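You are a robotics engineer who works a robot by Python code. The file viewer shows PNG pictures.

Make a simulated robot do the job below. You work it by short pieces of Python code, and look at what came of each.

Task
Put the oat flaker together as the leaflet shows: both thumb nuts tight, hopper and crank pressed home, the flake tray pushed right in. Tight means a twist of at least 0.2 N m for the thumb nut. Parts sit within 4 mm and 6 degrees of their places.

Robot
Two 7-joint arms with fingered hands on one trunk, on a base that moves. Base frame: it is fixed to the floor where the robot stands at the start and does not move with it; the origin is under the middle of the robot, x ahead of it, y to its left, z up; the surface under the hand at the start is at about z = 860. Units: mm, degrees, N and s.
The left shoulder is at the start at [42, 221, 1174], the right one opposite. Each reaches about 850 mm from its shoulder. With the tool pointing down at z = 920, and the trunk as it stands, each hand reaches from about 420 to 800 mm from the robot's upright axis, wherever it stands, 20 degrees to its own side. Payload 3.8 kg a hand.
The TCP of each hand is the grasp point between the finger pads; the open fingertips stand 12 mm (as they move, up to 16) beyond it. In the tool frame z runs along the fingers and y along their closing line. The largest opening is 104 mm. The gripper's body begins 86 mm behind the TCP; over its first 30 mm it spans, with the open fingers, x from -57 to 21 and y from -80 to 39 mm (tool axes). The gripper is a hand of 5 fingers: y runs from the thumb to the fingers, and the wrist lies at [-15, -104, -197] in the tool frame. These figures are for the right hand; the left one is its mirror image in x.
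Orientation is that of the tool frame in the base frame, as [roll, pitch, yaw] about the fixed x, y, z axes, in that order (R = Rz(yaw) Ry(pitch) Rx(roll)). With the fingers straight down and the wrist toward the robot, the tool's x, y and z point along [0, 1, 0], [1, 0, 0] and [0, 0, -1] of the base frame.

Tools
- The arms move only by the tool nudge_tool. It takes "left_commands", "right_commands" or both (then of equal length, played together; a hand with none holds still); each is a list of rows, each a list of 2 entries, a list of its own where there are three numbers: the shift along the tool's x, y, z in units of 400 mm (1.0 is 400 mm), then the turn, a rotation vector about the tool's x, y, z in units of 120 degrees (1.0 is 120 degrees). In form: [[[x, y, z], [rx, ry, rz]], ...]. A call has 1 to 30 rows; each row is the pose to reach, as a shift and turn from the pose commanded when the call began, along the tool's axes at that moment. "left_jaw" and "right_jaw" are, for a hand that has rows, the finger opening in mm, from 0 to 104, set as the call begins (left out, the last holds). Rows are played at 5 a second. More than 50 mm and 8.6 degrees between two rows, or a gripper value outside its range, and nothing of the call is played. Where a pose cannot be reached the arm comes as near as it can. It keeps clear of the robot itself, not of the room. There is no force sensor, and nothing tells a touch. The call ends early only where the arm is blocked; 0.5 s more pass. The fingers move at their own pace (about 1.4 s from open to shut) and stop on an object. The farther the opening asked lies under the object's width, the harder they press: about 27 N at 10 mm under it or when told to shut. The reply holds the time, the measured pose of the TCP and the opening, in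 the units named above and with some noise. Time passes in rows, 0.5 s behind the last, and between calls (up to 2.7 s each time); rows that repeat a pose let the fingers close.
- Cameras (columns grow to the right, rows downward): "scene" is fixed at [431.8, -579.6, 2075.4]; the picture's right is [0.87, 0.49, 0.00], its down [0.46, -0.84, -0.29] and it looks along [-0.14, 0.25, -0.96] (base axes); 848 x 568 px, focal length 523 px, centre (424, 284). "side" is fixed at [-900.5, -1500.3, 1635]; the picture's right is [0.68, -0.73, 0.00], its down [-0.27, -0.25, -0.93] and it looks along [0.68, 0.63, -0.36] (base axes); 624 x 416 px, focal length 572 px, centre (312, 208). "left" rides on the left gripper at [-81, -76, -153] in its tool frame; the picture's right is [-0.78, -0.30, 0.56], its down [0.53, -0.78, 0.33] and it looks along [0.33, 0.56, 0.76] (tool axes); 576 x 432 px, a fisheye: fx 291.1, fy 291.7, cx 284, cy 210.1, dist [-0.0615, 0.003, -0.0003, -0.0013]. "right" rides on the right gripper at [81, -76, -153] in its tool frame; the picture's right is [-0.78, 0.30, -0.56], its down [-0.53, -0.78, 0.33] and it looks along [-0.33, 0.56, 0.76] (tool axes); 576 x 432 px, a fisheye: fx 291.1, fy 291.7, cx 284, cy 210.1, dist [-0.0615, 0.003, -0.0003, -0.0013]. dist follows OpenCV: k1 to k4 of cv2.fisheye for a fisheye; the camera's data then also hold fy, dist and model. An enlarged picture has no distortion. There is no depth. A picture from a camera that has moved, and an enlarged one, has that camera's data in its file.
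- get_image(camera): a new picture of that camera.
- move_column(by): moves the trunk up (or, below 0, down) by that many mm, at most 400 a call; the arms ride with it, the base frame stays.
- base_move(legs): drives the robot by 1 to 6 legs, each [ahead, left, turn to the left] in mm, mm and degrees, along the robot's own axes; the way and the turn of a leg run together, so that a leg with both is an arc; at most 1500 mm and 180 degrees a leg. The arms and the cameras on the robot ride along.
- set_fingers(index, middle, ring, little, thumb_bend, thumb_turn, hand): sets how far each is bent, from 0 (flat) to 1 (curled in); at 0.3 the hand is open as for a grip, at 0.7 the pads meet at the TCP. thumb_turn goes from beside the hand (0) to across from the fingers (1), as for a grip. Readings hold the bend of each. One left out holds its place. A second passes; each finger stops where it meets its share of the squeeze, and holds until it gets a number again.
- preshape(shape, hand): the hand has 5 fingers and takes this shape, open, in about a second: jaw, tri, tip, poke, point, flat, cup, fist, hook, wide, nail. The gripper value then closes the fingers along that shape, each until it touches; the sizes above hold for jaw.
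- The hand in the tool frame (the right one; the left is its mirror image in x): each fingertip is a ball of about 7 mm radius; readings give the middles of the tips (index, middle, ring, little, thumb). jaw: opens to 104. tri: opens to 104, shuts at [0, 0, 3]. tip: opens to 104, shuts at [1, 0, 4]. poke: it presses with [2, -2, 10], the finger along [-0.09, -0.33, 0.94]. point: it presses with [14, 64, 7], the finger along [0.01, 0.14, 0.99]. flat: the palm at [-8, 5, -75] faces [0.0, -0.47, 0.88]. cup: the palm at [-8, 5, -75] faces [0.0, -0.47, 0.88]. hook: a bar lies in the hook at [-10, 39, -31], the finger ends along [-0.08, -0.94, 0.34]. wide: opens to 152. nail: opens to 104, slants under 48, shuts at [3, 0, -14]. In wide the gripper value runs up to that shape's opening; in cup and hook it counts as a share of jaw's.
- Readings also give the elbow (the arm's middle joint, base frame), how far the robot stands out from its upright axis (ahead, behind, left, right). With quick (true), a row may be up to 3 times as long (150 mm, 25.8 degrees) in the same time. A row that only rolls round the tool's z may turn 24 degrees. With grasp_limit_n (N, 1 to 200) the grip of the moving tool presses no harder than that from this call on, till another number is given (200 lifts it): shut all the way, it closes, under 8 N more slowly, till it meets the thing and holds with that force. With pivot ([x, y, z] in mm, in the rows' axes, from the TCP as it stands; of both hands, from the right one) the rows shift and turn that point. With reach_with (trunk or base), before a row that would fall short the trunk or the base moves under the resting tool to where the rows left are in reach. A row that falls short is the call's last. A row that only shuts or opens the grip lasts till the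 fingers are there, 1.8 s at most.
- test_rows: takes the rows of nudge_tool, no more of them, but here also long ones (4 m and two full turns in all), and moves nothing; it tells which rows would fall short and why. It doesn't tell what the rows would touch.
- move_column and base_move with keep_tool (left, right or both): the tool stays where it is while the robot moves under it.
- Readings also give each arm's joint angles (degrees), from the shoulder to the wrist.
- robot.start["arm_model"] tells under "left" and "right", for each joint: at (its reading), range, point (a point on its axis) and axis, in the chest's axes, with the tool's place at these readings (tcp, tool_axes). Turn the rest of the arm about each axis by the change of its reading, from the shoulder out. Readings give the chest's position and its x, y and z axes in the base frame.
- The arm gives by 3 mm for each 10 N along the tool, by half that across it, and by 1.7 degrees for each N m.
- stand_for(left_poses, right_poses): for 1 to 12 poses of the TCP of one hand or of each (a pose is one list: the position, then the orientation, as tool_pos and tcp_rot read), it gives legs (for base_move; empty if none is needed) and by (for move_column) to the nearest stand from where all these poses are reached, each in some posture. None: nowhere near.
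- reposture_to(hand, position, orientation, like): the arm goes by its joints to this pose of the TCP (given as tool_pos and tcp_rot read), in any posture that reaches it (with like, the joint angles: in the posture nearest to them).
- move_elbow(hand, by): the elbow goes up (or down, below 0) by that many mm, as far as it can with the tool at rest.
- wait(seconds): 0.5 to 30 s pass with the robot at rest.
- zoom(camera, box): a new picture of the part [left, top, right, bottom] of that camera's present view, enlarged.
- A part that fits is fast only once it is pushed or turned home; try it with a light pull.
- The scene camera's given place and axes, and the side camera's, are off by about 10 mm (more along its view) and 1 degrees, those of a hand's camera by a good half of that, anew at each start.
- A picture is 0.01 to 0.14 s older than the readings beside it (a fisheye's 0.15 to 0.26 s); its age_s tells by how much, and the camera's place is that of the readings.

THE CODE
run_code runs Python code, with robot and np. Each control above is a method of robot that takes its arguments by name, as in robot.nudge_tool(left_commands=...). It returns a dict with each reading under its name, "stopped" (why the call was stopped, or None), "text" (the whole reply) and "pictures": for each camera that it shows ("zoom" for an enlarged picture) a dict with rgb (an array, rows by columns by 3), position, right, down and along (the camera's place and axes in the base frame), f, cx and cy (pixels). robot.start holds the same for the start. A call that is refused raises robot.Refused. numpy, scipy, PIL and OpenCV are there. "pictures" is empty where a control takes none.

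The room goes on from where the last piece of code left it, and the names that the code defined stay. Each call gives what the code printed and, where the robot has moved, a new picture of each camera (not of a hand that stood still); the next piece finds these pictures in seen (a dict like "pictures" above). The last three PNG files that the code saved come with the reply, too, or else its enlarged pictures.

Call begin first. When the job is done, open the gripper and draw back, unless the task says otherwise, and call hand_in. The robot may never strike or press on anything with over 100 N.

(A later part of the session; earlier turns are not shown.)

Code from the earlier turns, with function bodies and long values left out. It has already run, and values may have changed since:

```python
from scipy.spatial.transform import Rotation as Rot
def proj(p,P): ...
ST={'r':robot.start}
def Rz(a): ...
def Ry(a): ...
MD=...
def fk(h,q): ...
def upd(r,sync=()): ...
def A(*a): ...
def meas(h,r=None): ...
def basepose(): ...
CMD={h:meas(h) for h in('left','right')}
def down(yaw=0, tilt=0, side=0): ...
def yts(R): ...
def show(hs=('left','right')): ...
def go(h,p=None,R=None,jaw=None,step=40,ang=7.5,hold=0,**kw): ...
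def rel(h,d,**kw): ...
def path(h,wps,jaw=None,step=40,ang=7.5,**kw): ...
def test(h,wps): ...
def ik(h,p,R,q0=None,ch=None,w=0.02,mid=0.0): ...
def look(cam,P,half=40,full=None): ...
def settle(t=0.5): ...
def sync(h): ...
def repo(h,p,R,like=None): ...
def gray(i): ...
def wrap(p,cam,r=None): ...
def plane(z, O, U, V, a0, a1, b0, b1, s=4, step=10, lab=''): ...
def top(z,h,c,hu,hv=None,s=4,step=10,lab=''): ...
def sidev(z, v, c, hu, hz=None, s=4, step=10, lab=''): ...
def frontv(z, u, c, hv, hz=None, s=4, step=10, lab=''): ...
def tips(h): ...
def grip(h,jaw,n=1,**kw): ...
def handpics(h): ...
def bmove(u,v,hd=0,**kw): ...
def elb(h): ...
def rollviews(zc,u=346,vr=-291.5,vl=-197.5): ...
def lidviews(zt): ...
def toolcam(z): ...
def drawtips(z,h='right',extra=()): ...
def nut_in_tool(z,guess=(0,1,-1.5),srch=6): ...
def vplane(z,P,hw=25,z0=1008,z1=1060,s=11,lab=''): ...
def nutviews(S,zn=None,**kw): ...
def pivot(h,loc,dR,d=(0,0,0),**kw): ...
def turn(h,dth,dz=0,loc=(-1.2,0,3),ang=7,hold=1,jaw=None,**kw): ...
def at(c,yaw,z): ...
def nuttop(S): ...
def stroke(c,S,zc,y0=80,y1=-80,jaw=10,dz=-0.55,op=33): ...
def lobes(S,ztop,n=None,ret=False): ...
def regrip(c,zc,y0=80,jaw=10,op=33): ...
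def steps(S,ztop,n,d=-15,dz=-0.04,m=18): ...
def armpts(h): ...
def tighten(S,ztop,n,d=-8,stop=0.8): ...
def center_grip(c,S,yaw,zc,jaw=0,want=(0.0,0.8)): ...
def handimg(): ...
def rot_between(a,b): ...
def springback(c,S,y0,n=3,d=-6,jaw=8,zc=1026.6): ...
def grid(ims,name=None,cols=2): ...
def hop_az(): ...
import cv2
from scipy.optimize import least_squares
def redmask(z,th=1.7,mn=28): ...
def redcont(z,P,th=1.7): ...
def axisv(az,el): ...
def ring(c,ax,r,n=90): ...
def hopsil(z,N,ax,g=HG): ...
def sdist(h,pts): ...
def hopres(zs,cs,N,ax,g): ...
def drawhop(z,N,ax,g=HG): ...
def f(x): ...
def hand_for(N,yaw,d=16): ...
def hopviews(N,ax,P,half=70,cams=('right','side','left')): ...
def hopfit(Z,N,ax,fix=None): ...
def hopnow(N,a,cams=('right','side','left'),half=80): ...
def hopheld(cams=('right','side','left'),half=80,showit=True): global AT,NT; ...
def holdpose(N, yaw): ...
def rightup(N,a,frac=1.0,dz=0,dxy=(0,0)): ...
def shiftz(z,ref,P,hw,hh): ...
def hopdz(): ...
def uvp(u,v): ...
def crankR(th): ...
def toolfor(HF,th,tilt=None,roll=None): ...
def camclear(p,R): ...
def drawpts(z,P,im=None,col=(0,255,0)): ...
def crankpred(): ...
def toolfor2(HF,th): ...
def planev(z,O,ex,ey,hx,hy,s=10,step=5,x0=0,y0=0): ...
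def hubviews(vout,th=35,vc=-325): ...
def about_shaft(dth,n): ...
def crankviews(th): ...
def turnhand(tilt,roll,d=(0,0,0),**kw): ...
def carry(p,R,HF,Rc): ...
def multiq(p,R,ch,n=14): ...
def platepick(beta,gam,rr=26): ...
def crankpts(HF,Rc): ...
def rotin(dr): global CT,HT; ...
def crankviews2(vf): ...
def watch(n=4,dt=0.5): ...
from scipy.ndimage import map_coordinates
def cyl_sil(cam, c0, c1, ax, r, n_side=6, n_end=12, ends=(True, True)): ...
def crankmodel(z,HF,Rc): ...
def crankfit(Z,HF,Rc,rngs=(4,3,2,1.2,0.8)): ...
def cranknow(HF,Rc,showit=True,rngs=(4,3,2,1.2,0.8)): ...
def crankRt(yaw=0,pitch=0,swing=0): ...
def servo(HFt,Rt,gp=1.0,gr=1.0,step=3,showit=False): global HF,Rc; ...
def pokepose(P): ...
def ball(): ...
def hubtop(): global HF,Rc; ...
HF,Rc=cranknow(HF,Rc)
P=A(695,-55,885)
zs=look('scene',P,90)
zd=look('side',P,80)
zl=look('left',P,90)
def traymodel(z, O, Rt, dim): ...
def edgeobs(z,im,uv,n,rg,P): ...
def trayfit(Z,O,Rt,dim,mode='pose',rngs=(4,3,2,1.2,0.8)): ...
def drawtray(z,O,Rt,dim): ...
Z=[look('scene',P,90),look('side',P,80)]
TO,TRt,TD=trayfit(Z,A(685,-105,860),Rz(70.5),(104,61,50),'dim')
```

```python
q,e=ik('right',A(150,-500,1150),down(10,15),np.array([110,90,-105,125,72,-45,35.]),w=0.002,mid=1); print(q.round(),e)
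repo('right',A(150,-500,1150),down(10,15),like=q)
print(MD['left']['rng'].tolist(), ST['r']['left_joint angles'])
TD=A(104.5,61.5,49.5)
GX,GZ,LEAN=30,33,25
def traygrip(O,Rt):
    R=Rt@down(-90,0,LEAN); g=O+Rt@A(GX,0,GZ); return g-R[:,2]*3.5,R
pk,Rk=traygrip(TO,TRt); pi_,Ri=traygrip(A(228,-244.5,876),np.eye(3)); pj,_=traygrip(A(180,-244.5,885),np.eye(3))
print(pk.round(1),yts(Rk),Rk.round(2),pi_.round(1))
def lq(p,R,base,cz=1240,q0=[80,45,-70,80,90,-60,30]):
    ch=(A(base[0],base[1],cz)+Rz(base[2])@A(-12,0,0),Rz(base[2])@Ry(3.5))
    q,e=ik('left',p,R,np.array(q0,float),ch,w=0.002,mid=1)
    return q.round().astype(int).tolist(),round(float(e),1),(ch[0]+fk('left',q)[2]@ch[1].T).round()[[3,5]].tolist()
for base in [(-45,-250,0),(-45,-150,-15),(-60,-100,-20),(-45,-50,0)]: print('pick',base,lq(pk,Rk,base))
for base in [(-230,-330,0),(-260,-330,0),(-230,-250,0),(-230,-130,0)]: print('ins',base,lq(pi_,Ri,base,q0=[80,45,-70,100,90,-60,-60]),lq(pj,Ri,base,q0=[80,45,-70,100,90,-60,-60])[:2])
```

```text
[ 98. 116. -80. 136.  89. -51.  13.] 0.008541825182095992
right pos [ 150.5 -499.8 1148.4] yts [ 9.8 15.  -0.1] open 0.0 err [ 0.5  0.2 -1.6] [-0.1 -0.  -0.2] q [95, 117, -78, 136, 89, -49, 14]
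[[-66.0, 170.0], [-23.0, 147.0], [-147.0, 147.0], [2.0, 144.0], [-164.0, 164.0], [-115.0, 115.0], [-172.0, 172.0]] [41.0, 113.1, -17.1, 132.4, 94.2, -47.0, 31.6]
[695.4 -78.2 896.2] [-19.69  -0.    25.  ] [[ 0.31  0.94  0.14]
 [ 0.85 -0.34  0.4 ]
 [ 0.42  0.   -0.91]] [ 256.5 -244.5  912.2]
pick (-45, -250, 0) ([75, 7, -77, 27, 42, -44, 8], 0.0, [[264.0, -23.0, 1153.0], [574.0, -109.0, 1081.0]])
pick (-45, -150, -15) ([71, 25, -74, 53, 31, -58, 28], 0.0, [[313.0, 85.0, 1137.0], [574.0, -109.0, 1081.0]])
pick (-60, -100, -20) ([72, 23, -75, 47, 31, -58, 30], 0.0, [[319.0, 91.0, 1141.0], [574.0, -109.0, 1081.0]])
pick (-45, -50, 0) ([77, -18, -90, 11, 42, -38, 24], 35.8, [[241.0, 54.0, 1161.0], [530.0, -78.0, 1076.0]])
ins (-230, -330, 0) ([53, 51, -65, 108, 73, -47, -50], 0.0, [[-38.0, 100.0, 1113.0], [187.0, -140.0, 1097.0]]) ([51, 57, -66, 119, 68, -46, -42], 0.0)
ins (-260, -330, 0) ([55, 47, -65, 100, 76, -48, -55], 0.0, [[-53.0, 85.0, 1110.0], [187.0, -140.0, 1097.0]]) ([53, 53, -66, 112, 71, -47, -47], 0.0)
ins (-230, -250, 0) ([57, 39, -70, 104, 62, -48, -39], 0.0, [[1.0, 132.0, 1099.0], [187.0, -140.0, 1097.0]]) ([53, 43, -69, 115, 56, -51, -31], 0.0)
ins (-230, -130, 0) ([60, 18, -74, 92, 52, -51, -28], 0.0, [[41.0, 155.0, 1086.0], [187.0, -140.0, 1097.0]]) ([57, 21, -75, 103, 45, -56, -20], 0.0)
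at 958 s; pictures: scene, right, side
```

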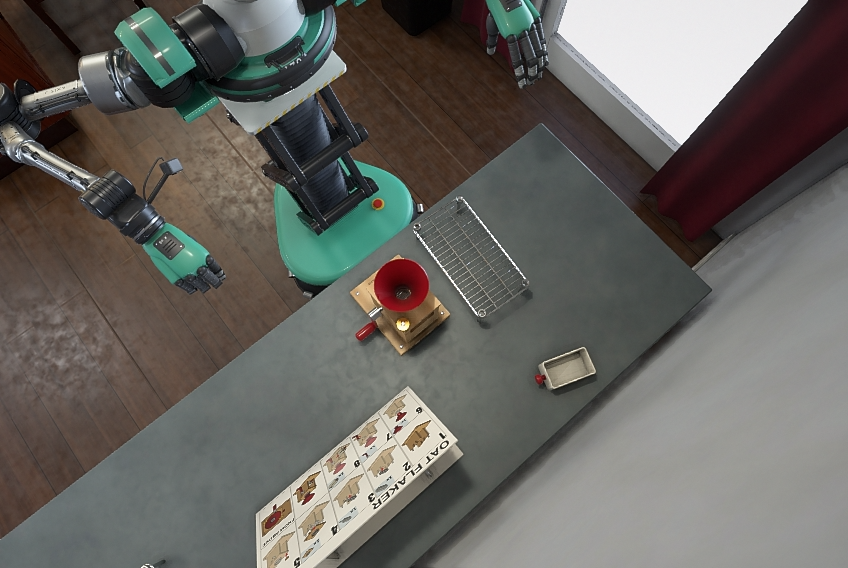

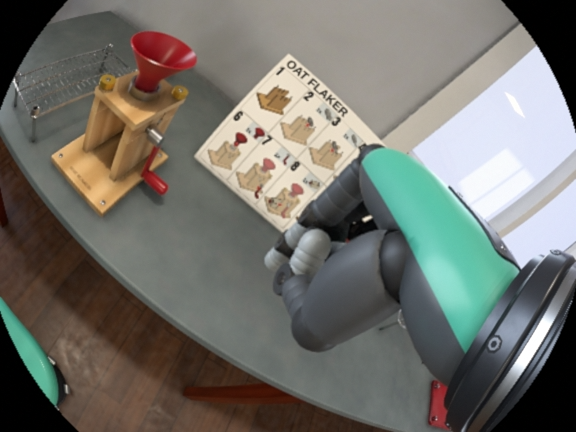

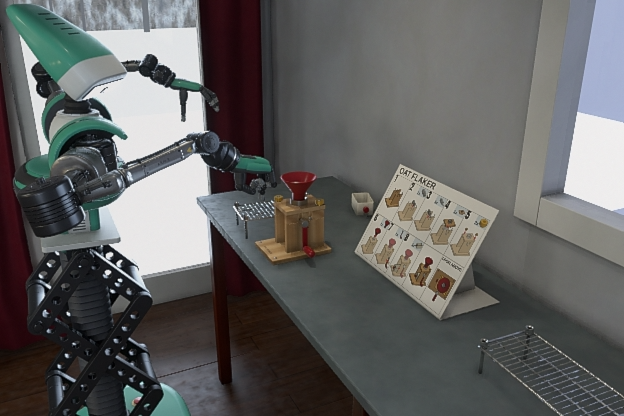

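```python
bmove(-60,-100,-20); show('left'); show('right')
upd(robot.preshape(shape='tri',hand='left')); sync('left')
w=[(A(600,-40,1100),down(-20,5,15)),(pk-Rk[:,2]*70+A(0,0,10),Rk)]
print(test('left',w+[(pk,Rk)]))
go('left',*w[0],jaw=84,step=30); show('left'); print(armpts('left'))
go('left',*w[1],step=25); show('left'); print(armpts('left')); tips('left'); settle(0.5)
zl=look('left',TO+TRt@A(40,0,30),75); zd=look('side',P,80)
grid([drawtray(z,TO,TRt,TD) for z in (zl,zd)],cols=2)
```

```text
base [-56.6 -95.9 -19.7] chest [ -69.9  -91.9 1248.8] trunk [-320.0, 136.0] t 961.8
left pos [ 438.7   42.4 1221.8] yts [-29.8  15.1   0.2] open 103.9 err [0. 0. 0.] [0. 0. 0.] q [41, 113, -17, 132, 94, -47, 32]
right pos [ 175.2 -573.2 1149.7] yts [-10.   15.   -0.1] open 0.0 err [0. 0. 0.] [0. 0. 0.] q [95, 117, -78, 136, 89, -49, 14]
every row is in reach
left fingertips at the last pose, as now bent (base frame): [[661.0, -365.0, 890.0], [673.0, -353.0, 897.0], [616.0, -316.0, 954.0], [621.0, -309.0, 963.0], [577.0, -283.0, 895.0]]
left pos [ 600.5  -39.7 1100.3] yts [-20.    4.9  14.8] open 85.4 err [0.5 0.3 0.3] [-0.2  0.1 -0. ] q [-44, 138, 39, 97, 73, -50, 56]
[[277.0, 213.0, 1386.0], [356.0, 142.0, 1363.0], [474.0, -31.0, 1285.0]]
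NOTE ['left hand out of reach, approached as far as the arm can: row 4 (row 4: joint 1, 2 at its end (1 is at the shoulder); short by 4.0 mm and 0.0 degrees)']
left pos [ 644.9  -75.4 1028.9] yts [-19.7   2.   20.3] open 85.4 err [0. 0. 0.] [0. 0. 0.] q [-67, 147, 52, 78, 67, -54, 52]
[[323.0, 151.0, 1323.0], [404.0, 83.0, 1296.0], [524.0, -88.0, 1216.0]]
left tri open 85.4 bend [0.37, 0.38, 0.95, 0.96, 0.37, 0.98] tips [[-8.1, 48.7, 3.1], [8.4, 49.0, 4.2], [25.5, -7.2, -55.5], [36.2, -8.2, -62.0], [0.4, -50.3, 3.3]]
at 967 s; pictures: scene, right, left, side, p139.png
```

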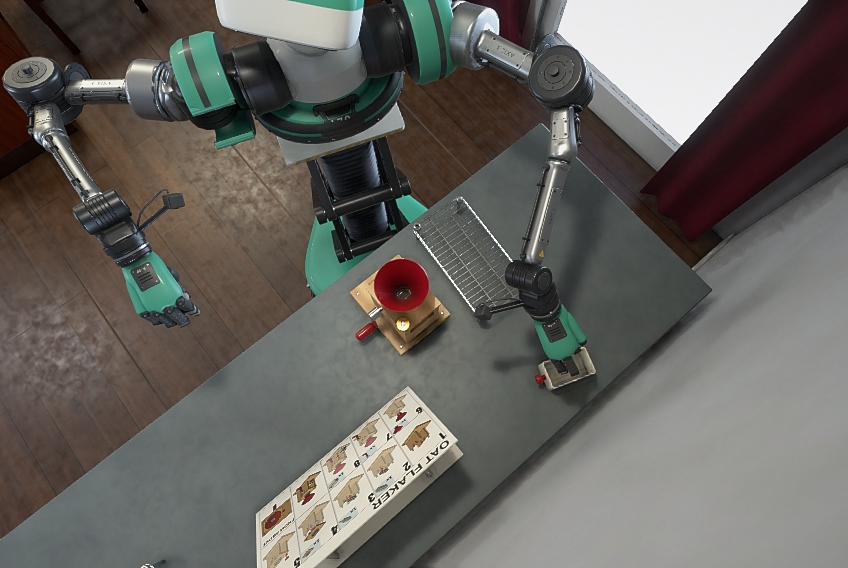

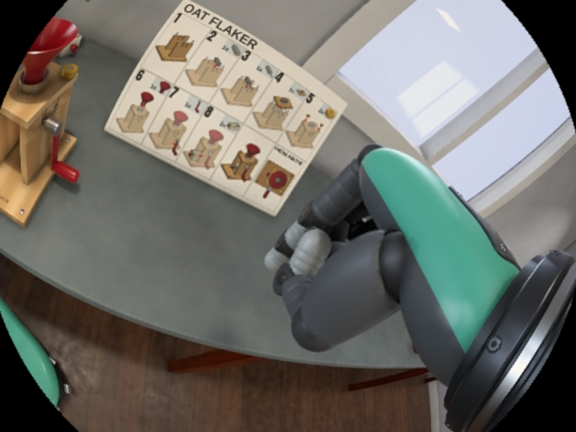

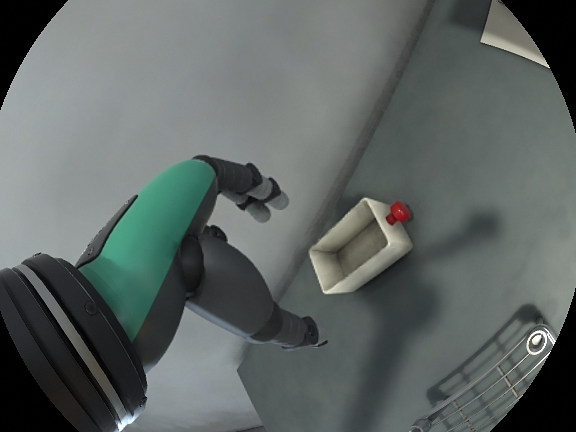

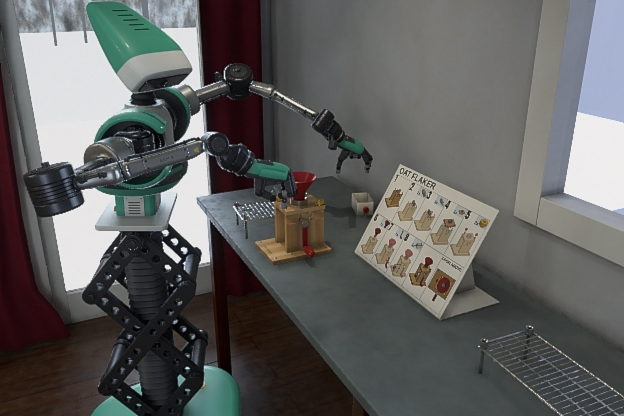

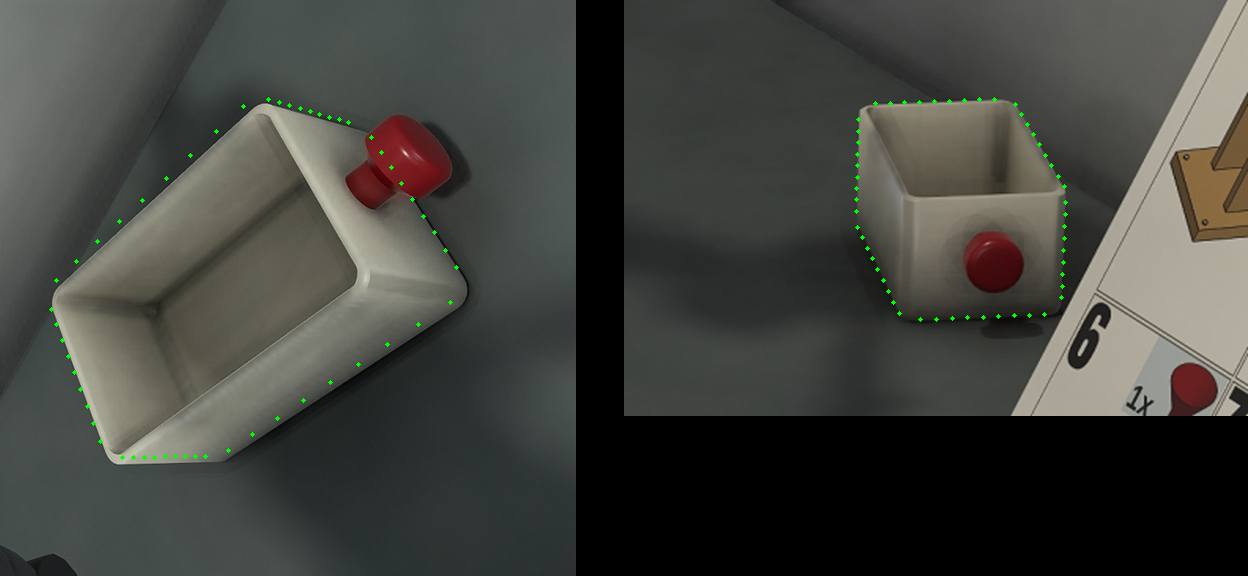

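```python
pU=A(520,60,1190); RU=down(-20,10,10)
go('left',pU,RU,step=30); show('left')
q,e=ik('left',pU,RU,np.array([100,55,-80,100,80,-70,35.]),w=0.002,mid=1); print(q.round(),e)
repo('left',pU,RU,like=q); print(armpts('left'))
w=[(A(600,-40,1100),down(-20,5,15)),(pk-Rk[:,2]*70+A(0,0,10),Rk)]
print(test('left',w+[(pk,Rk)]))
```

```text
left pos [ 520.7   59.9 1187.8] yts [-20.3  10.4  10.2] open 85.4 err [ 0.7 -0.1 -2.2] [ 0.  -0.5 -0.2] q [-27, 101, 47, 120, 69, -68, 40]
[ 98.  81. -74. 120.  65. -76.  37.] 0.001263544664990658
left pos [ 520.6   61.8 1193.3] yts [-20.   10.2  10.1] open 85.4 err [0.6 1.8 3.3] [-0.  -0.2  0. ] q [87, 81, -63, 120, 64, -77, 36]
[[209.0, 345.0, 1256.0], [282.0, 274.0, 1295.0], [385.0, 90.0, 1367.0]]
every row is in reach
left fingertips at the last pose, as now bent (base frame): [[654.0, -359.0, 889.0], [665.0, -347.0, 896.0], [615.0, -318.0, 958.0], [619.0, -312.0, 968.0], [584.0, -289.0, 893.0]]
at 973 s; pictures: scene, left, side
```

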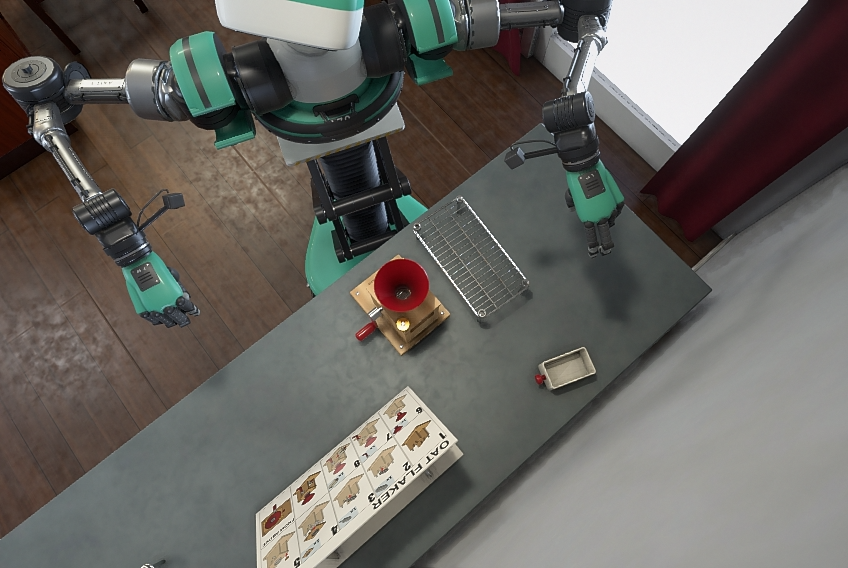

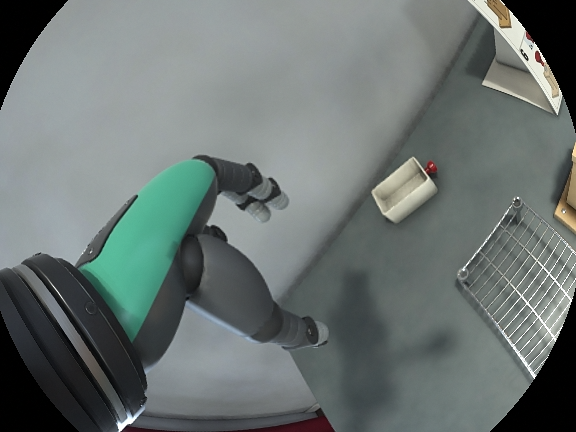

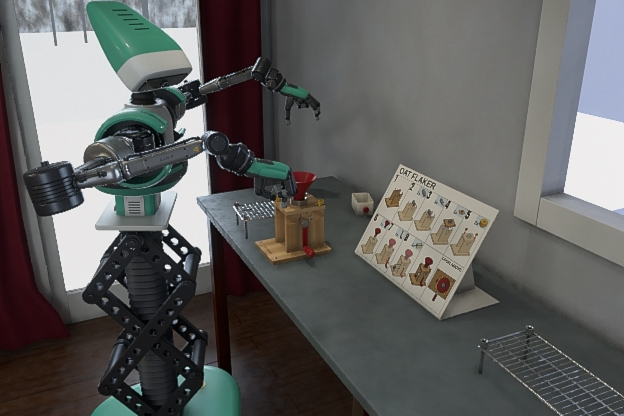

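```python
go('left',*w[0],step=30); show('left'); print(armpts('left'))
go('left',*w[1],step=25); show('left'); print(armpts('left'))
go('left',pk-Rk[:,2]*34,Rk,step=12,hold=1); show('left'); print(armpts('left')); settle(0.5)
zl=look('left',TO+TRt@A(40,0,30),75); zd=look('side',P+A(0,0,20),70)
grid([drawtray(z,TO,TRt,TD) for z in (zl,zd)],cols=2)
```

```text
left pos [ 600.3  -40.2 1101.7] yts [-20.1   5.1  15.2] open 85.4 err [ 0.3 -0.2  1.7] [ 0.1 -0.2 -0.1] q [83, 53, -72, 98, 47, -78, 39]
[[299.0, 240.0, 1228.0], [373.0, 162.0, 1245.0], [473.0, -34.0, 1286.0]]
left pos [ 686.9 -106.6  970.4] yts [-19.6  -0.4  25.2] open 85.4 err [ 1.5 -0.6  0.8] [0.3 0.3 0.1] q [79, 23, -81, 52, 38, -66, 32]
[[329.0, 90.0, 1189.0], [419.0, 31.0, 1174.0], [565.0, -137.0, 1154.0]]
left pos [691.2 -91.5 925.1] yts [-19.6  -0.1  25. ] open 85.4 err [ 0.6  0.2 -1.9] [0.  0.1 0.1] q [76, 22, -83, 48, 37, -60, 33]
[[326.0, 90.0, 1175.0], [418.0, 36.0, 1151.0], [571.0, -121.0, 1113.0]]
at 979 s; pictures: scene, left, side, p140.png
```

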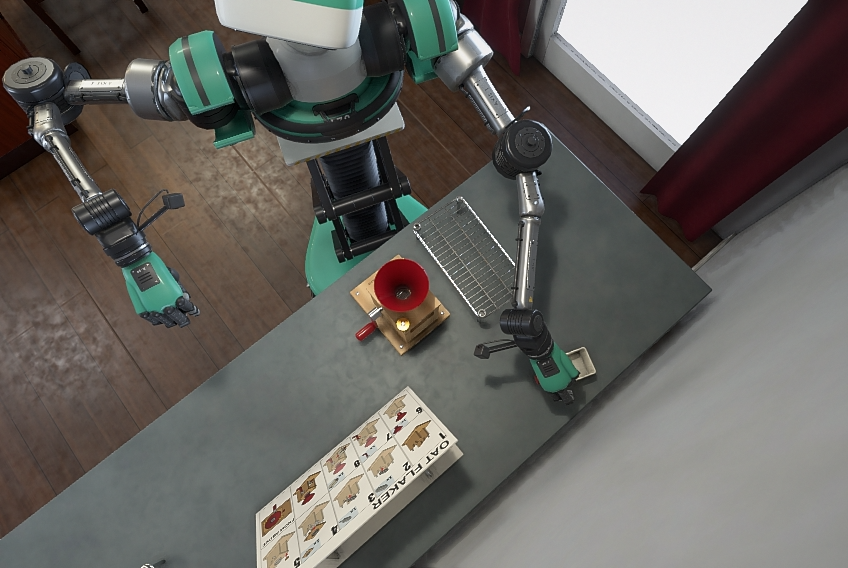

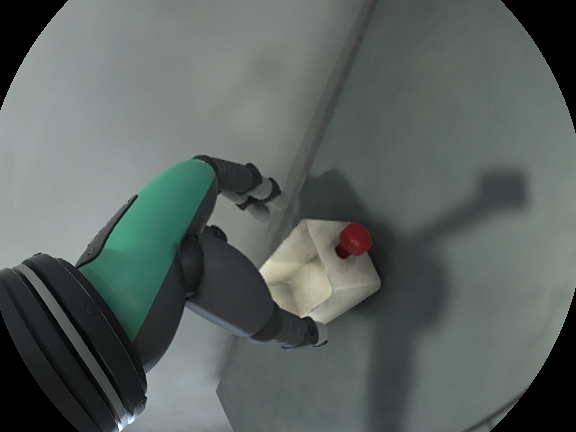

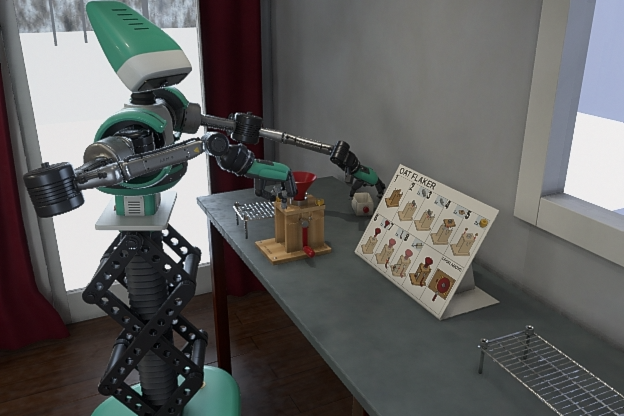

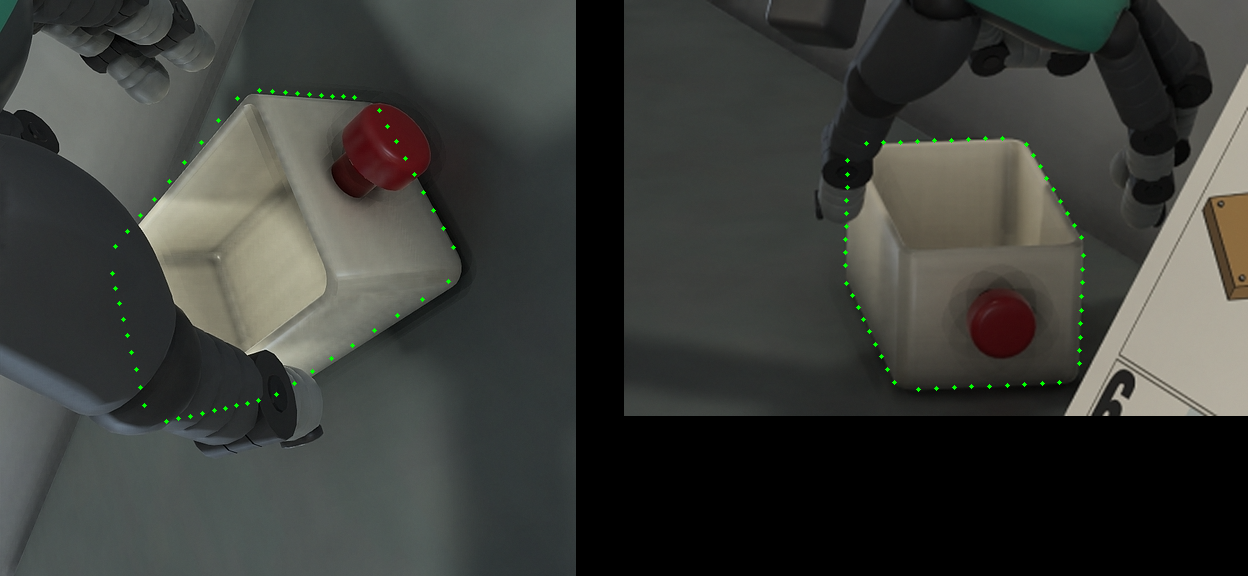

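```python
go('left',pk+A(0,0,1),Rk,step=10,hold=1); show('left')
grip('left',66,n=2); grip('left',48,n=5,grasp_limit_n=16); tips('left'); show('left')
p0,R0m=meas('left'); OT=R0m.T@(TO-p0); RTT=R0m.T@TRt
def traypred():
    p,R=meas('left'); return p+R@OT,R@RTT
rel('left',(0,0,15),step=5,hold=1); settle(1.0); tips('left'); show('left')
O,Rt=traypred()
zl=look('left',O+Rt@A(40,0,30),75); zd=look('side',O+Rt@A(40,0,30),70)
grid([drawtray(z,O,Rt,TD) for z in (zl,zd)],cols=2)
```

```text
left pos [696.2 -77.4 896.2] yts [-19.6  -0.1  25. ] open 85.4 err [ 0.7  0.8 -1. ] [0.  0.1 0.1] q [74, 22, -83, 44, 36, -55, 33]
left tri open 55.6 bend [0.49, 0.49, 1.0, 1.0, 0.48, 1.0] tips [[-6.8, 35.1, 3.5], [8.1, 34.8, 4.1], [24.7, -6.2, -65.8], [36.8, -6.6, -70.1], [0.2, -36.9, 3.2]]
left pos [696.  -77.3 896.1] yts [-19.6  -0.1  25. ] open 55.6 err [ 0.6  0.9 -1.1] [0.  0.1 0.1] q [74, 22, -83, 44, 36, -55, 33]
left tri open 55.6 bend [0.49, 0.49, 1.0, 1.0, 0.48, 1.0] tips [[-6.8, 35.1, 3.5], [8.1, 34.8, 4.1], [24.6, -3.8, -65.9], [36.8, -6.6, -70.1], [0.2, -36.9, 3.2]]
left pos [695.7 -77.6 910.7] yts [-19.6  -0.1  25. ] open 55.6 err [ 0.3  0.5 -1.5] [0.  0.1 0.1] q [74, 23, -82, 47, 36, -57, 32]
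at 986 s; pictures: scene, left, side, p141.png
```

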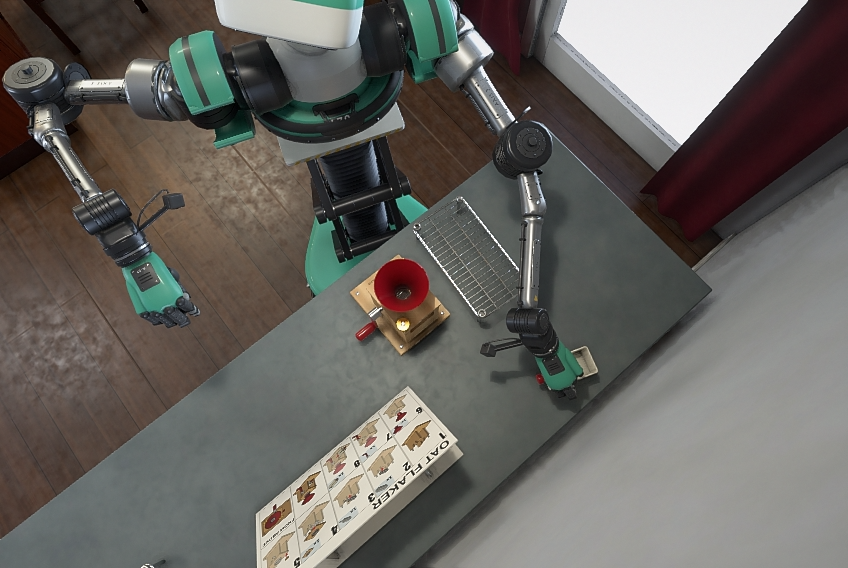

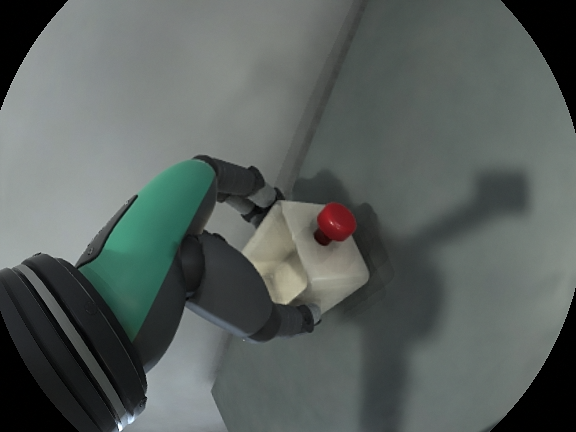

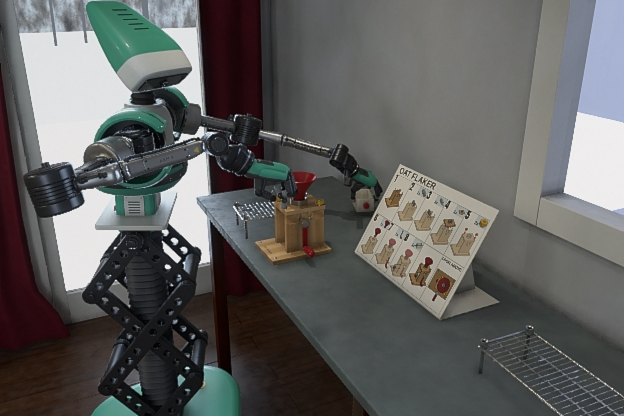

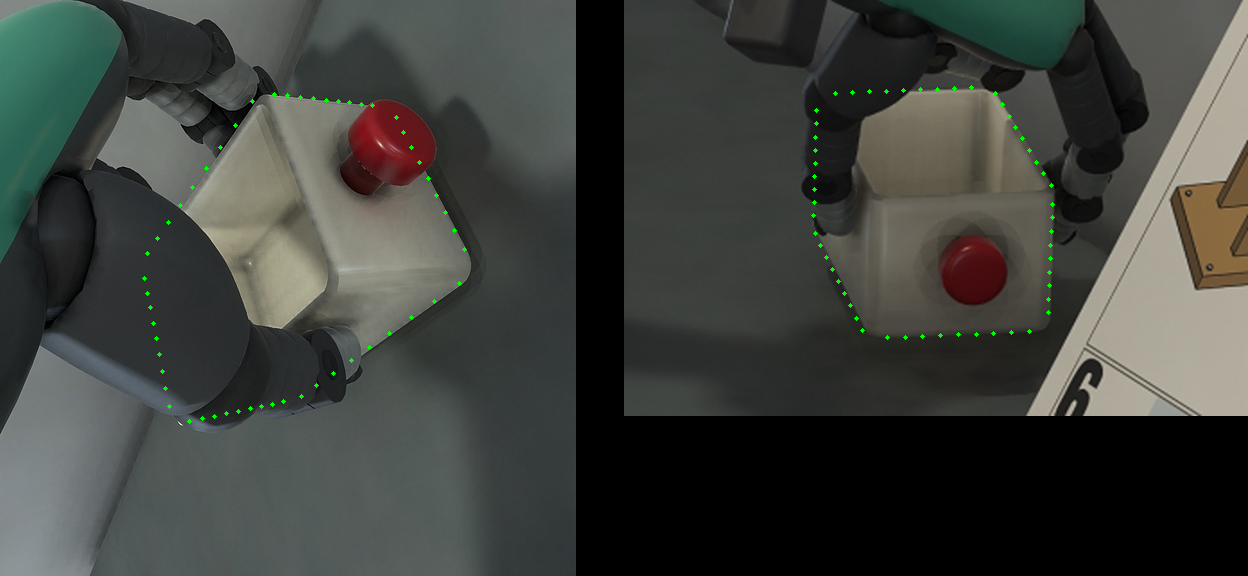

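```python
def toolfort(O,Rt):
    R=Rt@RTT.T; return O-R@OT,R
w=[toolfort(A(680,-90,985),Rz(68)),toolfort(A(540,-20,1010),Rz(30))]
print(test('left',w))
path('left',w,step=20,ang=5); show('left'); print(armpts('left')); tips('left')
b=basepose(); bmove(b[0],b[1],0); bmove(-230,-270,0); show('left'); show('right'); tips('left')
O,Rt=traypred(); print(O)
```

```text
every row is in reach
left fingertips at the last pose, as now bent (base frame): [[526.0, -243.0, 1039.0], [541.0, -241.0, 1046.0], [520.0, -205.0, 1116.0], [529.0, -201.0, 1125.0], [522.0, -171.0, 1043.0]]
left pos [ 565.2   -6.2 1045.5] yts [-59.9  -0.2  25.1] open 55.5 err [-0.6 -0.7 -0.6] [ 0.1 -0.  -0. ] q [78, 70, -76, 108, 63, -53, -4]
[[251.0, 308.0, 1227.0], [333.0, 236.0, 1227.0], [454.0, 49.0, 1233.0]]
left tri open 55.5 bend [0.49, 0.49, 1.0, 1.0, 0.48, 1.0] tips [[-6.8, 35.1, 3.5], [8.1, 34.8, 4.1], [24.6, -3.8, -65.9], [36.8, -6.6, -70.1], [0.2, -36.9, 3.2]]
base [-53.3 -99.3  -0.3] chest [ -71.4  -97.7 1251.8] trunk [-324.0, 132.0] t 991.5
base [-232.6 -267.4   -0.2] chest [-247.6 -268.3 1253.6] trunk [-324.0, 132.0] t 995.4
left pos [ 322.7   26.3 1045. ] yts [-40.1   0.1  25.1] open 54.3 err [0. 0. 0.] [0. 0. 0.] q [78, 70, -76, 108, 62, -53, -4]
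right pos [ 145.1 -639.4 1149.1] yts [ 9.8 15.  -0.1] open 0.0 err [0. 0. 0.] [0. 0. 0.] q [95, 116, -79, 136, 88, -49, 14]
left tri open 54.3 bend [0.49, 0.49, 1.0, 1.0, 0.5, 1.0] tips [[-8.5, 35.2, 3.7], [8.6, 35.0, 4.1], [24.6, -3.8, -65.9], [36.8, -6.6, -70.1], [0.0, -35.7, 3.0]]
[ 303.53    3.93 1008.85]
at 995 s; pictures: scene, right, left, side
```

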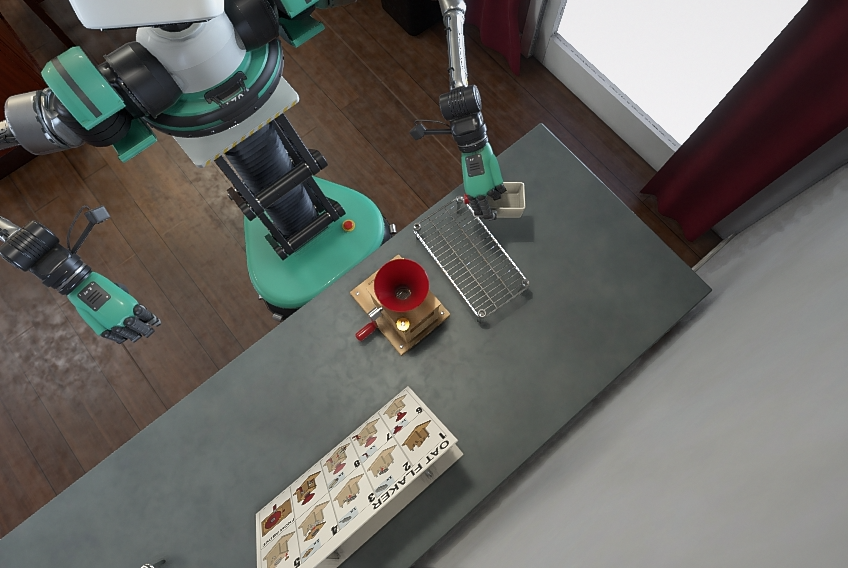

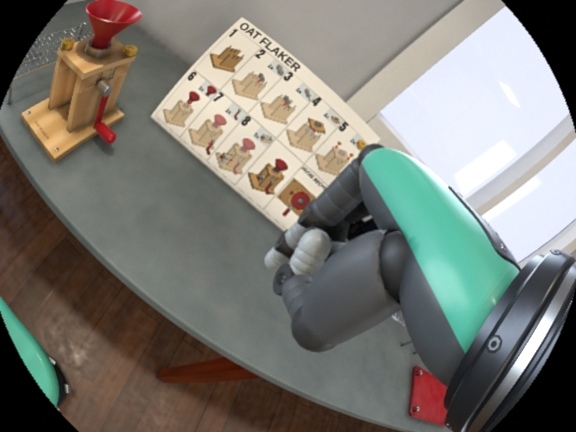

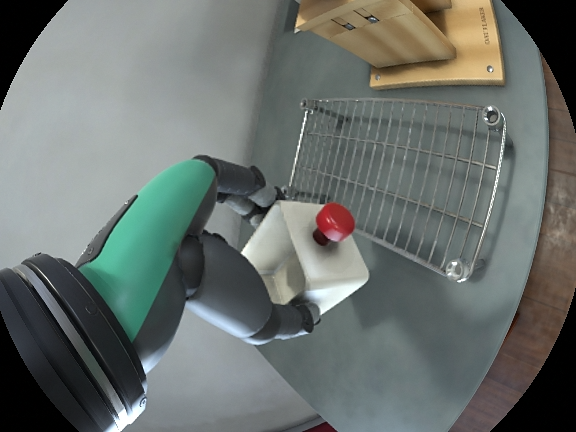

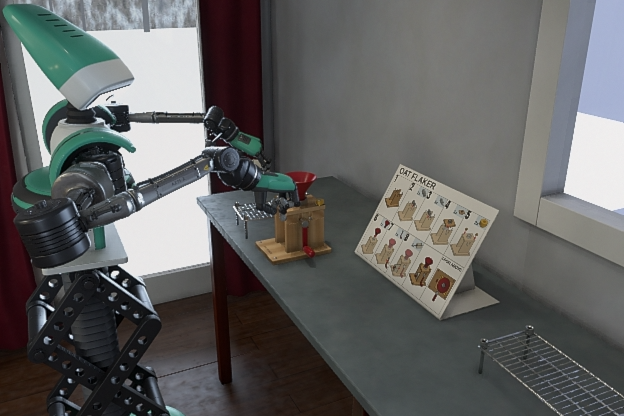

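```python
w=[toolfort(A(185,-100,995),Rz(20)),toolfort(A(165,-244.5,960),Rz(0)),toolfort(A(175,-244.5,888),Rz(0))]
print(test('left',w+[toolfort(A(228,-244.5,877),Rz(0))]))
path('left',w[:2],step=20,ang=5); show('left'); print(armpts('left'))
go('left',*w[2],step=12,hold=1); show('left'); print(armpts('left'))
wr=[(A(200,-470,1010),down(25,25))]; print(test('right',wr)); path('right',wr,step=30); show('right'); settle(0.6)
O,Rt=traypred(); print(O)
c=O+Rt@A(75,0,25)
Z=[look('side',c,85),look('right',c,85),look('left',c,85),look('scene',c,85)]
grid([drawtray(z,O,Rt,TD) for z in Z if z is not None],cols=2)
```

```text
every row is in reach
left fingertips at the last pose, as now bent (base frame): [[134.0, -350.0, 907.0], [149.0, -356.0, 915.0], [149.0, -314.0, 985.0], [158.0, -316.0, 993.0], [166.0, -287.0, 912.0]]
left pos [ 192.7 -243.7  996.4] yts [-89.7  -0.1  24.9] open 54.3 err [-1.8  1.1  0.3] [-0.   0.1  0.2] q [72, 51, -81, 122, 66, -48, -24]
[[-11.0, 159.0, 1185.0], [51.0, 69.0, 1179.0], [124.0, -142.0, 1183.0]]
left pos [ 205.3 -244.4  925.3] yts [-89.7  -0.   24.9] open 54.3 err [0.8 0.3 1.2] [-0.1  0.1  0.2] q [67, 48, -86, 116, 59, -40, -26]
[[-11.0, 150.0, 1158.0], [53.0, 64.0, 1135.0], [135.0, -142.0, 1110.0]]
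every row is in reach
right fingertips at the last pose, as now bent (base frame): [[21.0, -508.0, 1008.0], [-3.0, -521.0, 1052.0], [-8.0, -537.0, 1058.0], [-12.0, -551.0, 1062.0], [-1.0, -506.0, 1047.0]]
right pos [ 202.2 -471.6 1010.7] yts [24.9 25.2  0.2] open 0.0 err [ 2.2 -1.6  0.7] [ 0.3 -0.1 -0. ] q [84, 89, -105, 137, 15, -26, 67]
[ 174.34 -244.58  889.45]
at 1005 s; pictures: scene, right, left, side, p142.png
```

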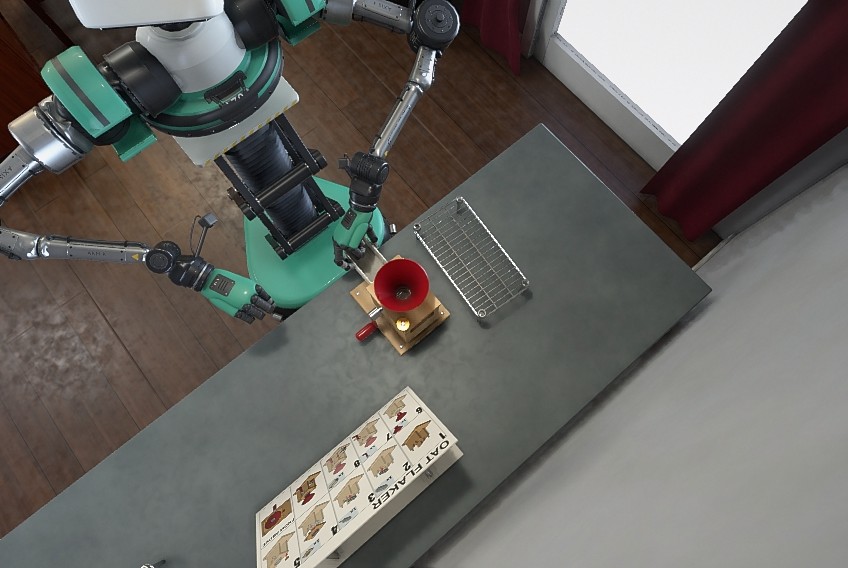

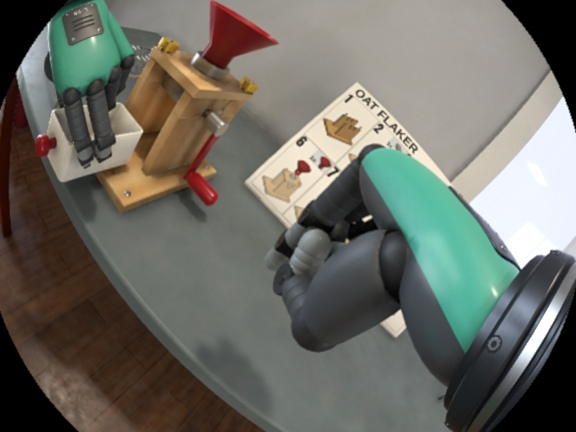

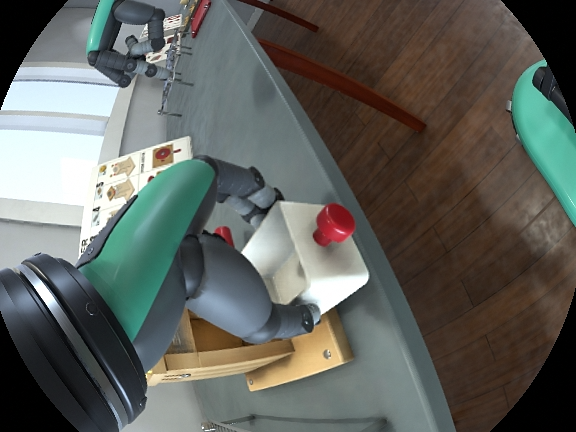

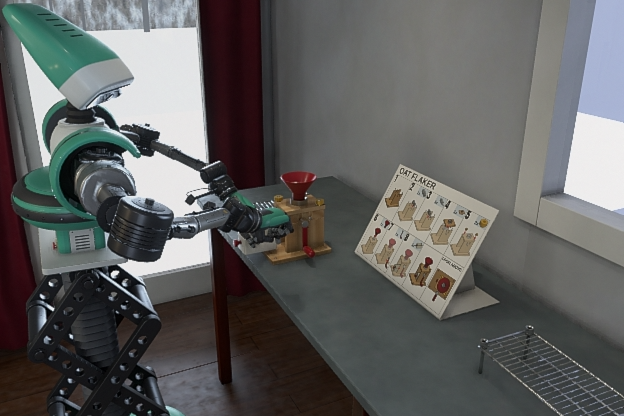

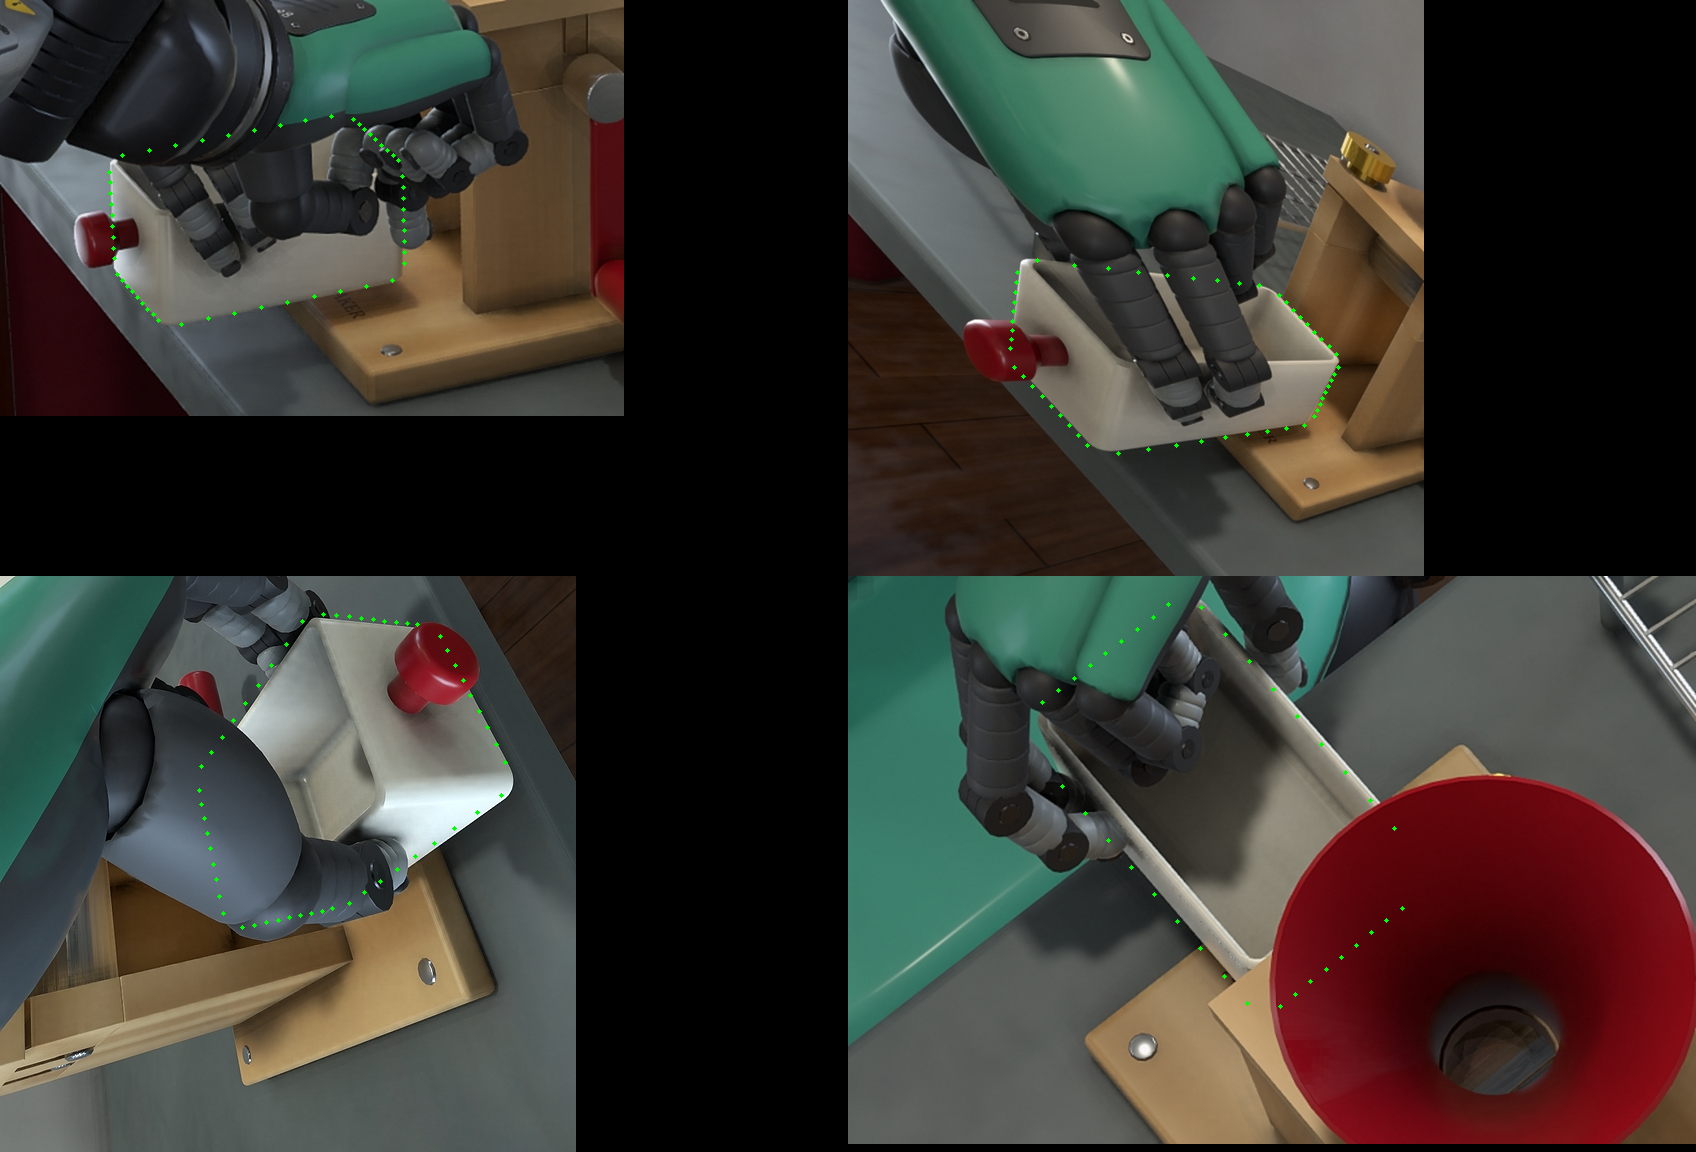

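```python
go('right',A(190,-480,1090),down(30,20),step=30); settle(0.5)
Z=[look('side',c,85),look('scene',c,85)]
O2,Rt2,_=trayfit(Z,O,Rt,TD,rngs=(2.5,2,1.2,0.8))
zr=look('right',A(290,-245,905),70)
grid([top(Z[1],O2[2]+49.5,(240,-244.5),45,45,s=8,step=5),drawtray(Z[0],O2,Rt2,TD),zr['rgb']],cols=3)
```

```text
O [ 174.2 -243.2  889.4] yaw 0.7 pitch -1.4 roll -0.3 rear [ 278.6 -242.   886.8] [104.5  61.5  49.5] inl 0.96
at 1006 s; pictures: scene, right, side
```

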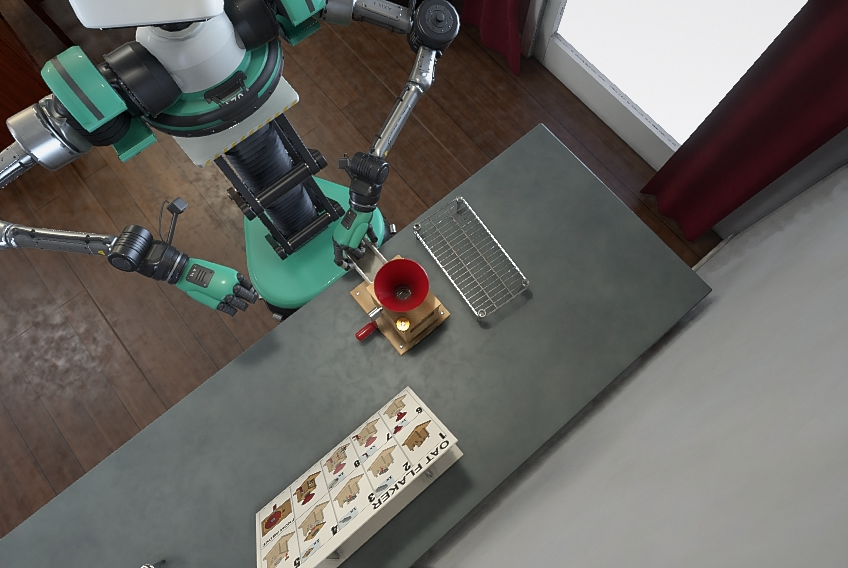

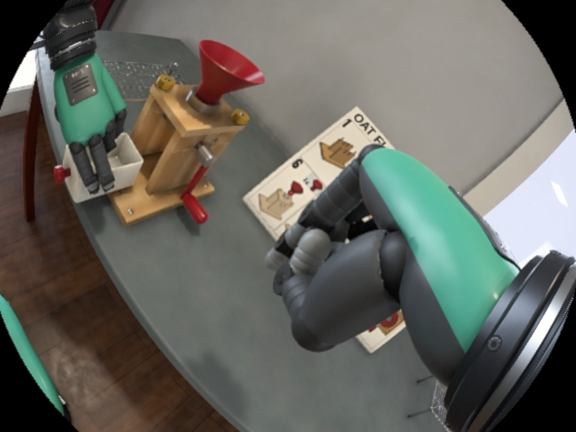

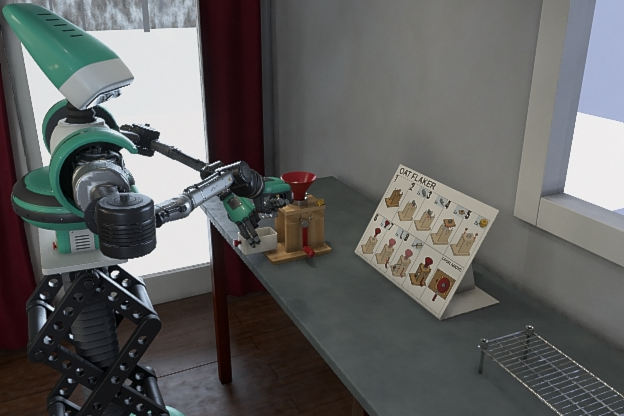

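```python
O,Rt=O2,Rt2
def tservo(Ot,Rtt=np.eye(3),step=4,gr=1.0,fit=True):
    global O,Rt
    M=Rot.from_rotvec(Rot.from_matrix(Rtt@Rt.T).as_rotvec()*gr).as_matrix(); d=np.array(Ot)-O
    p,R=CMD['left']; go('left',O+d+M@(p-O),M@R,step=step,ang=2,hold=1); O=O+d; Rt=M@Rt
    if fit:
        c=O+Rt@A(55,0,25); Z=[look('side',c,85),look('scene',c,85)]
        O,Rt,_=trayfit(Z,O,Rt,TD,rngs=(2.5,2,1.2,0.8)); return Z
Z=tservo(A(192,-244.6,880.5)); show('left')
zr=look('right',A(290,-245,905),70); zl=look('left',A(300,-215,890),45)
grid([top(Z[1],O[2]+49.5,(240,-244.5),40,45,s=7,step=5),drawtray(Z[0],O,Rt,TD),zr['rgb'],zl['rgb']],cols=2)
```

```text
O [ 191.4 -244.5  880.2] yaw -0.5 pitch -0.1 roll 0.1 rear [ 295.9 -245.4  880. ] [104.5  61.5  49.5] inl 0.99
left pos [ 221.6 -246.7  917.6] yts [-90.4  -0.2  26.2] open 54.6 err [0.1 0.  1.7] [-0.2  0.2  0.1] q [66, 46, -86, 112, 60, -39, -29]
at 1008 s; pictures: scene, left, side, p144.png
```

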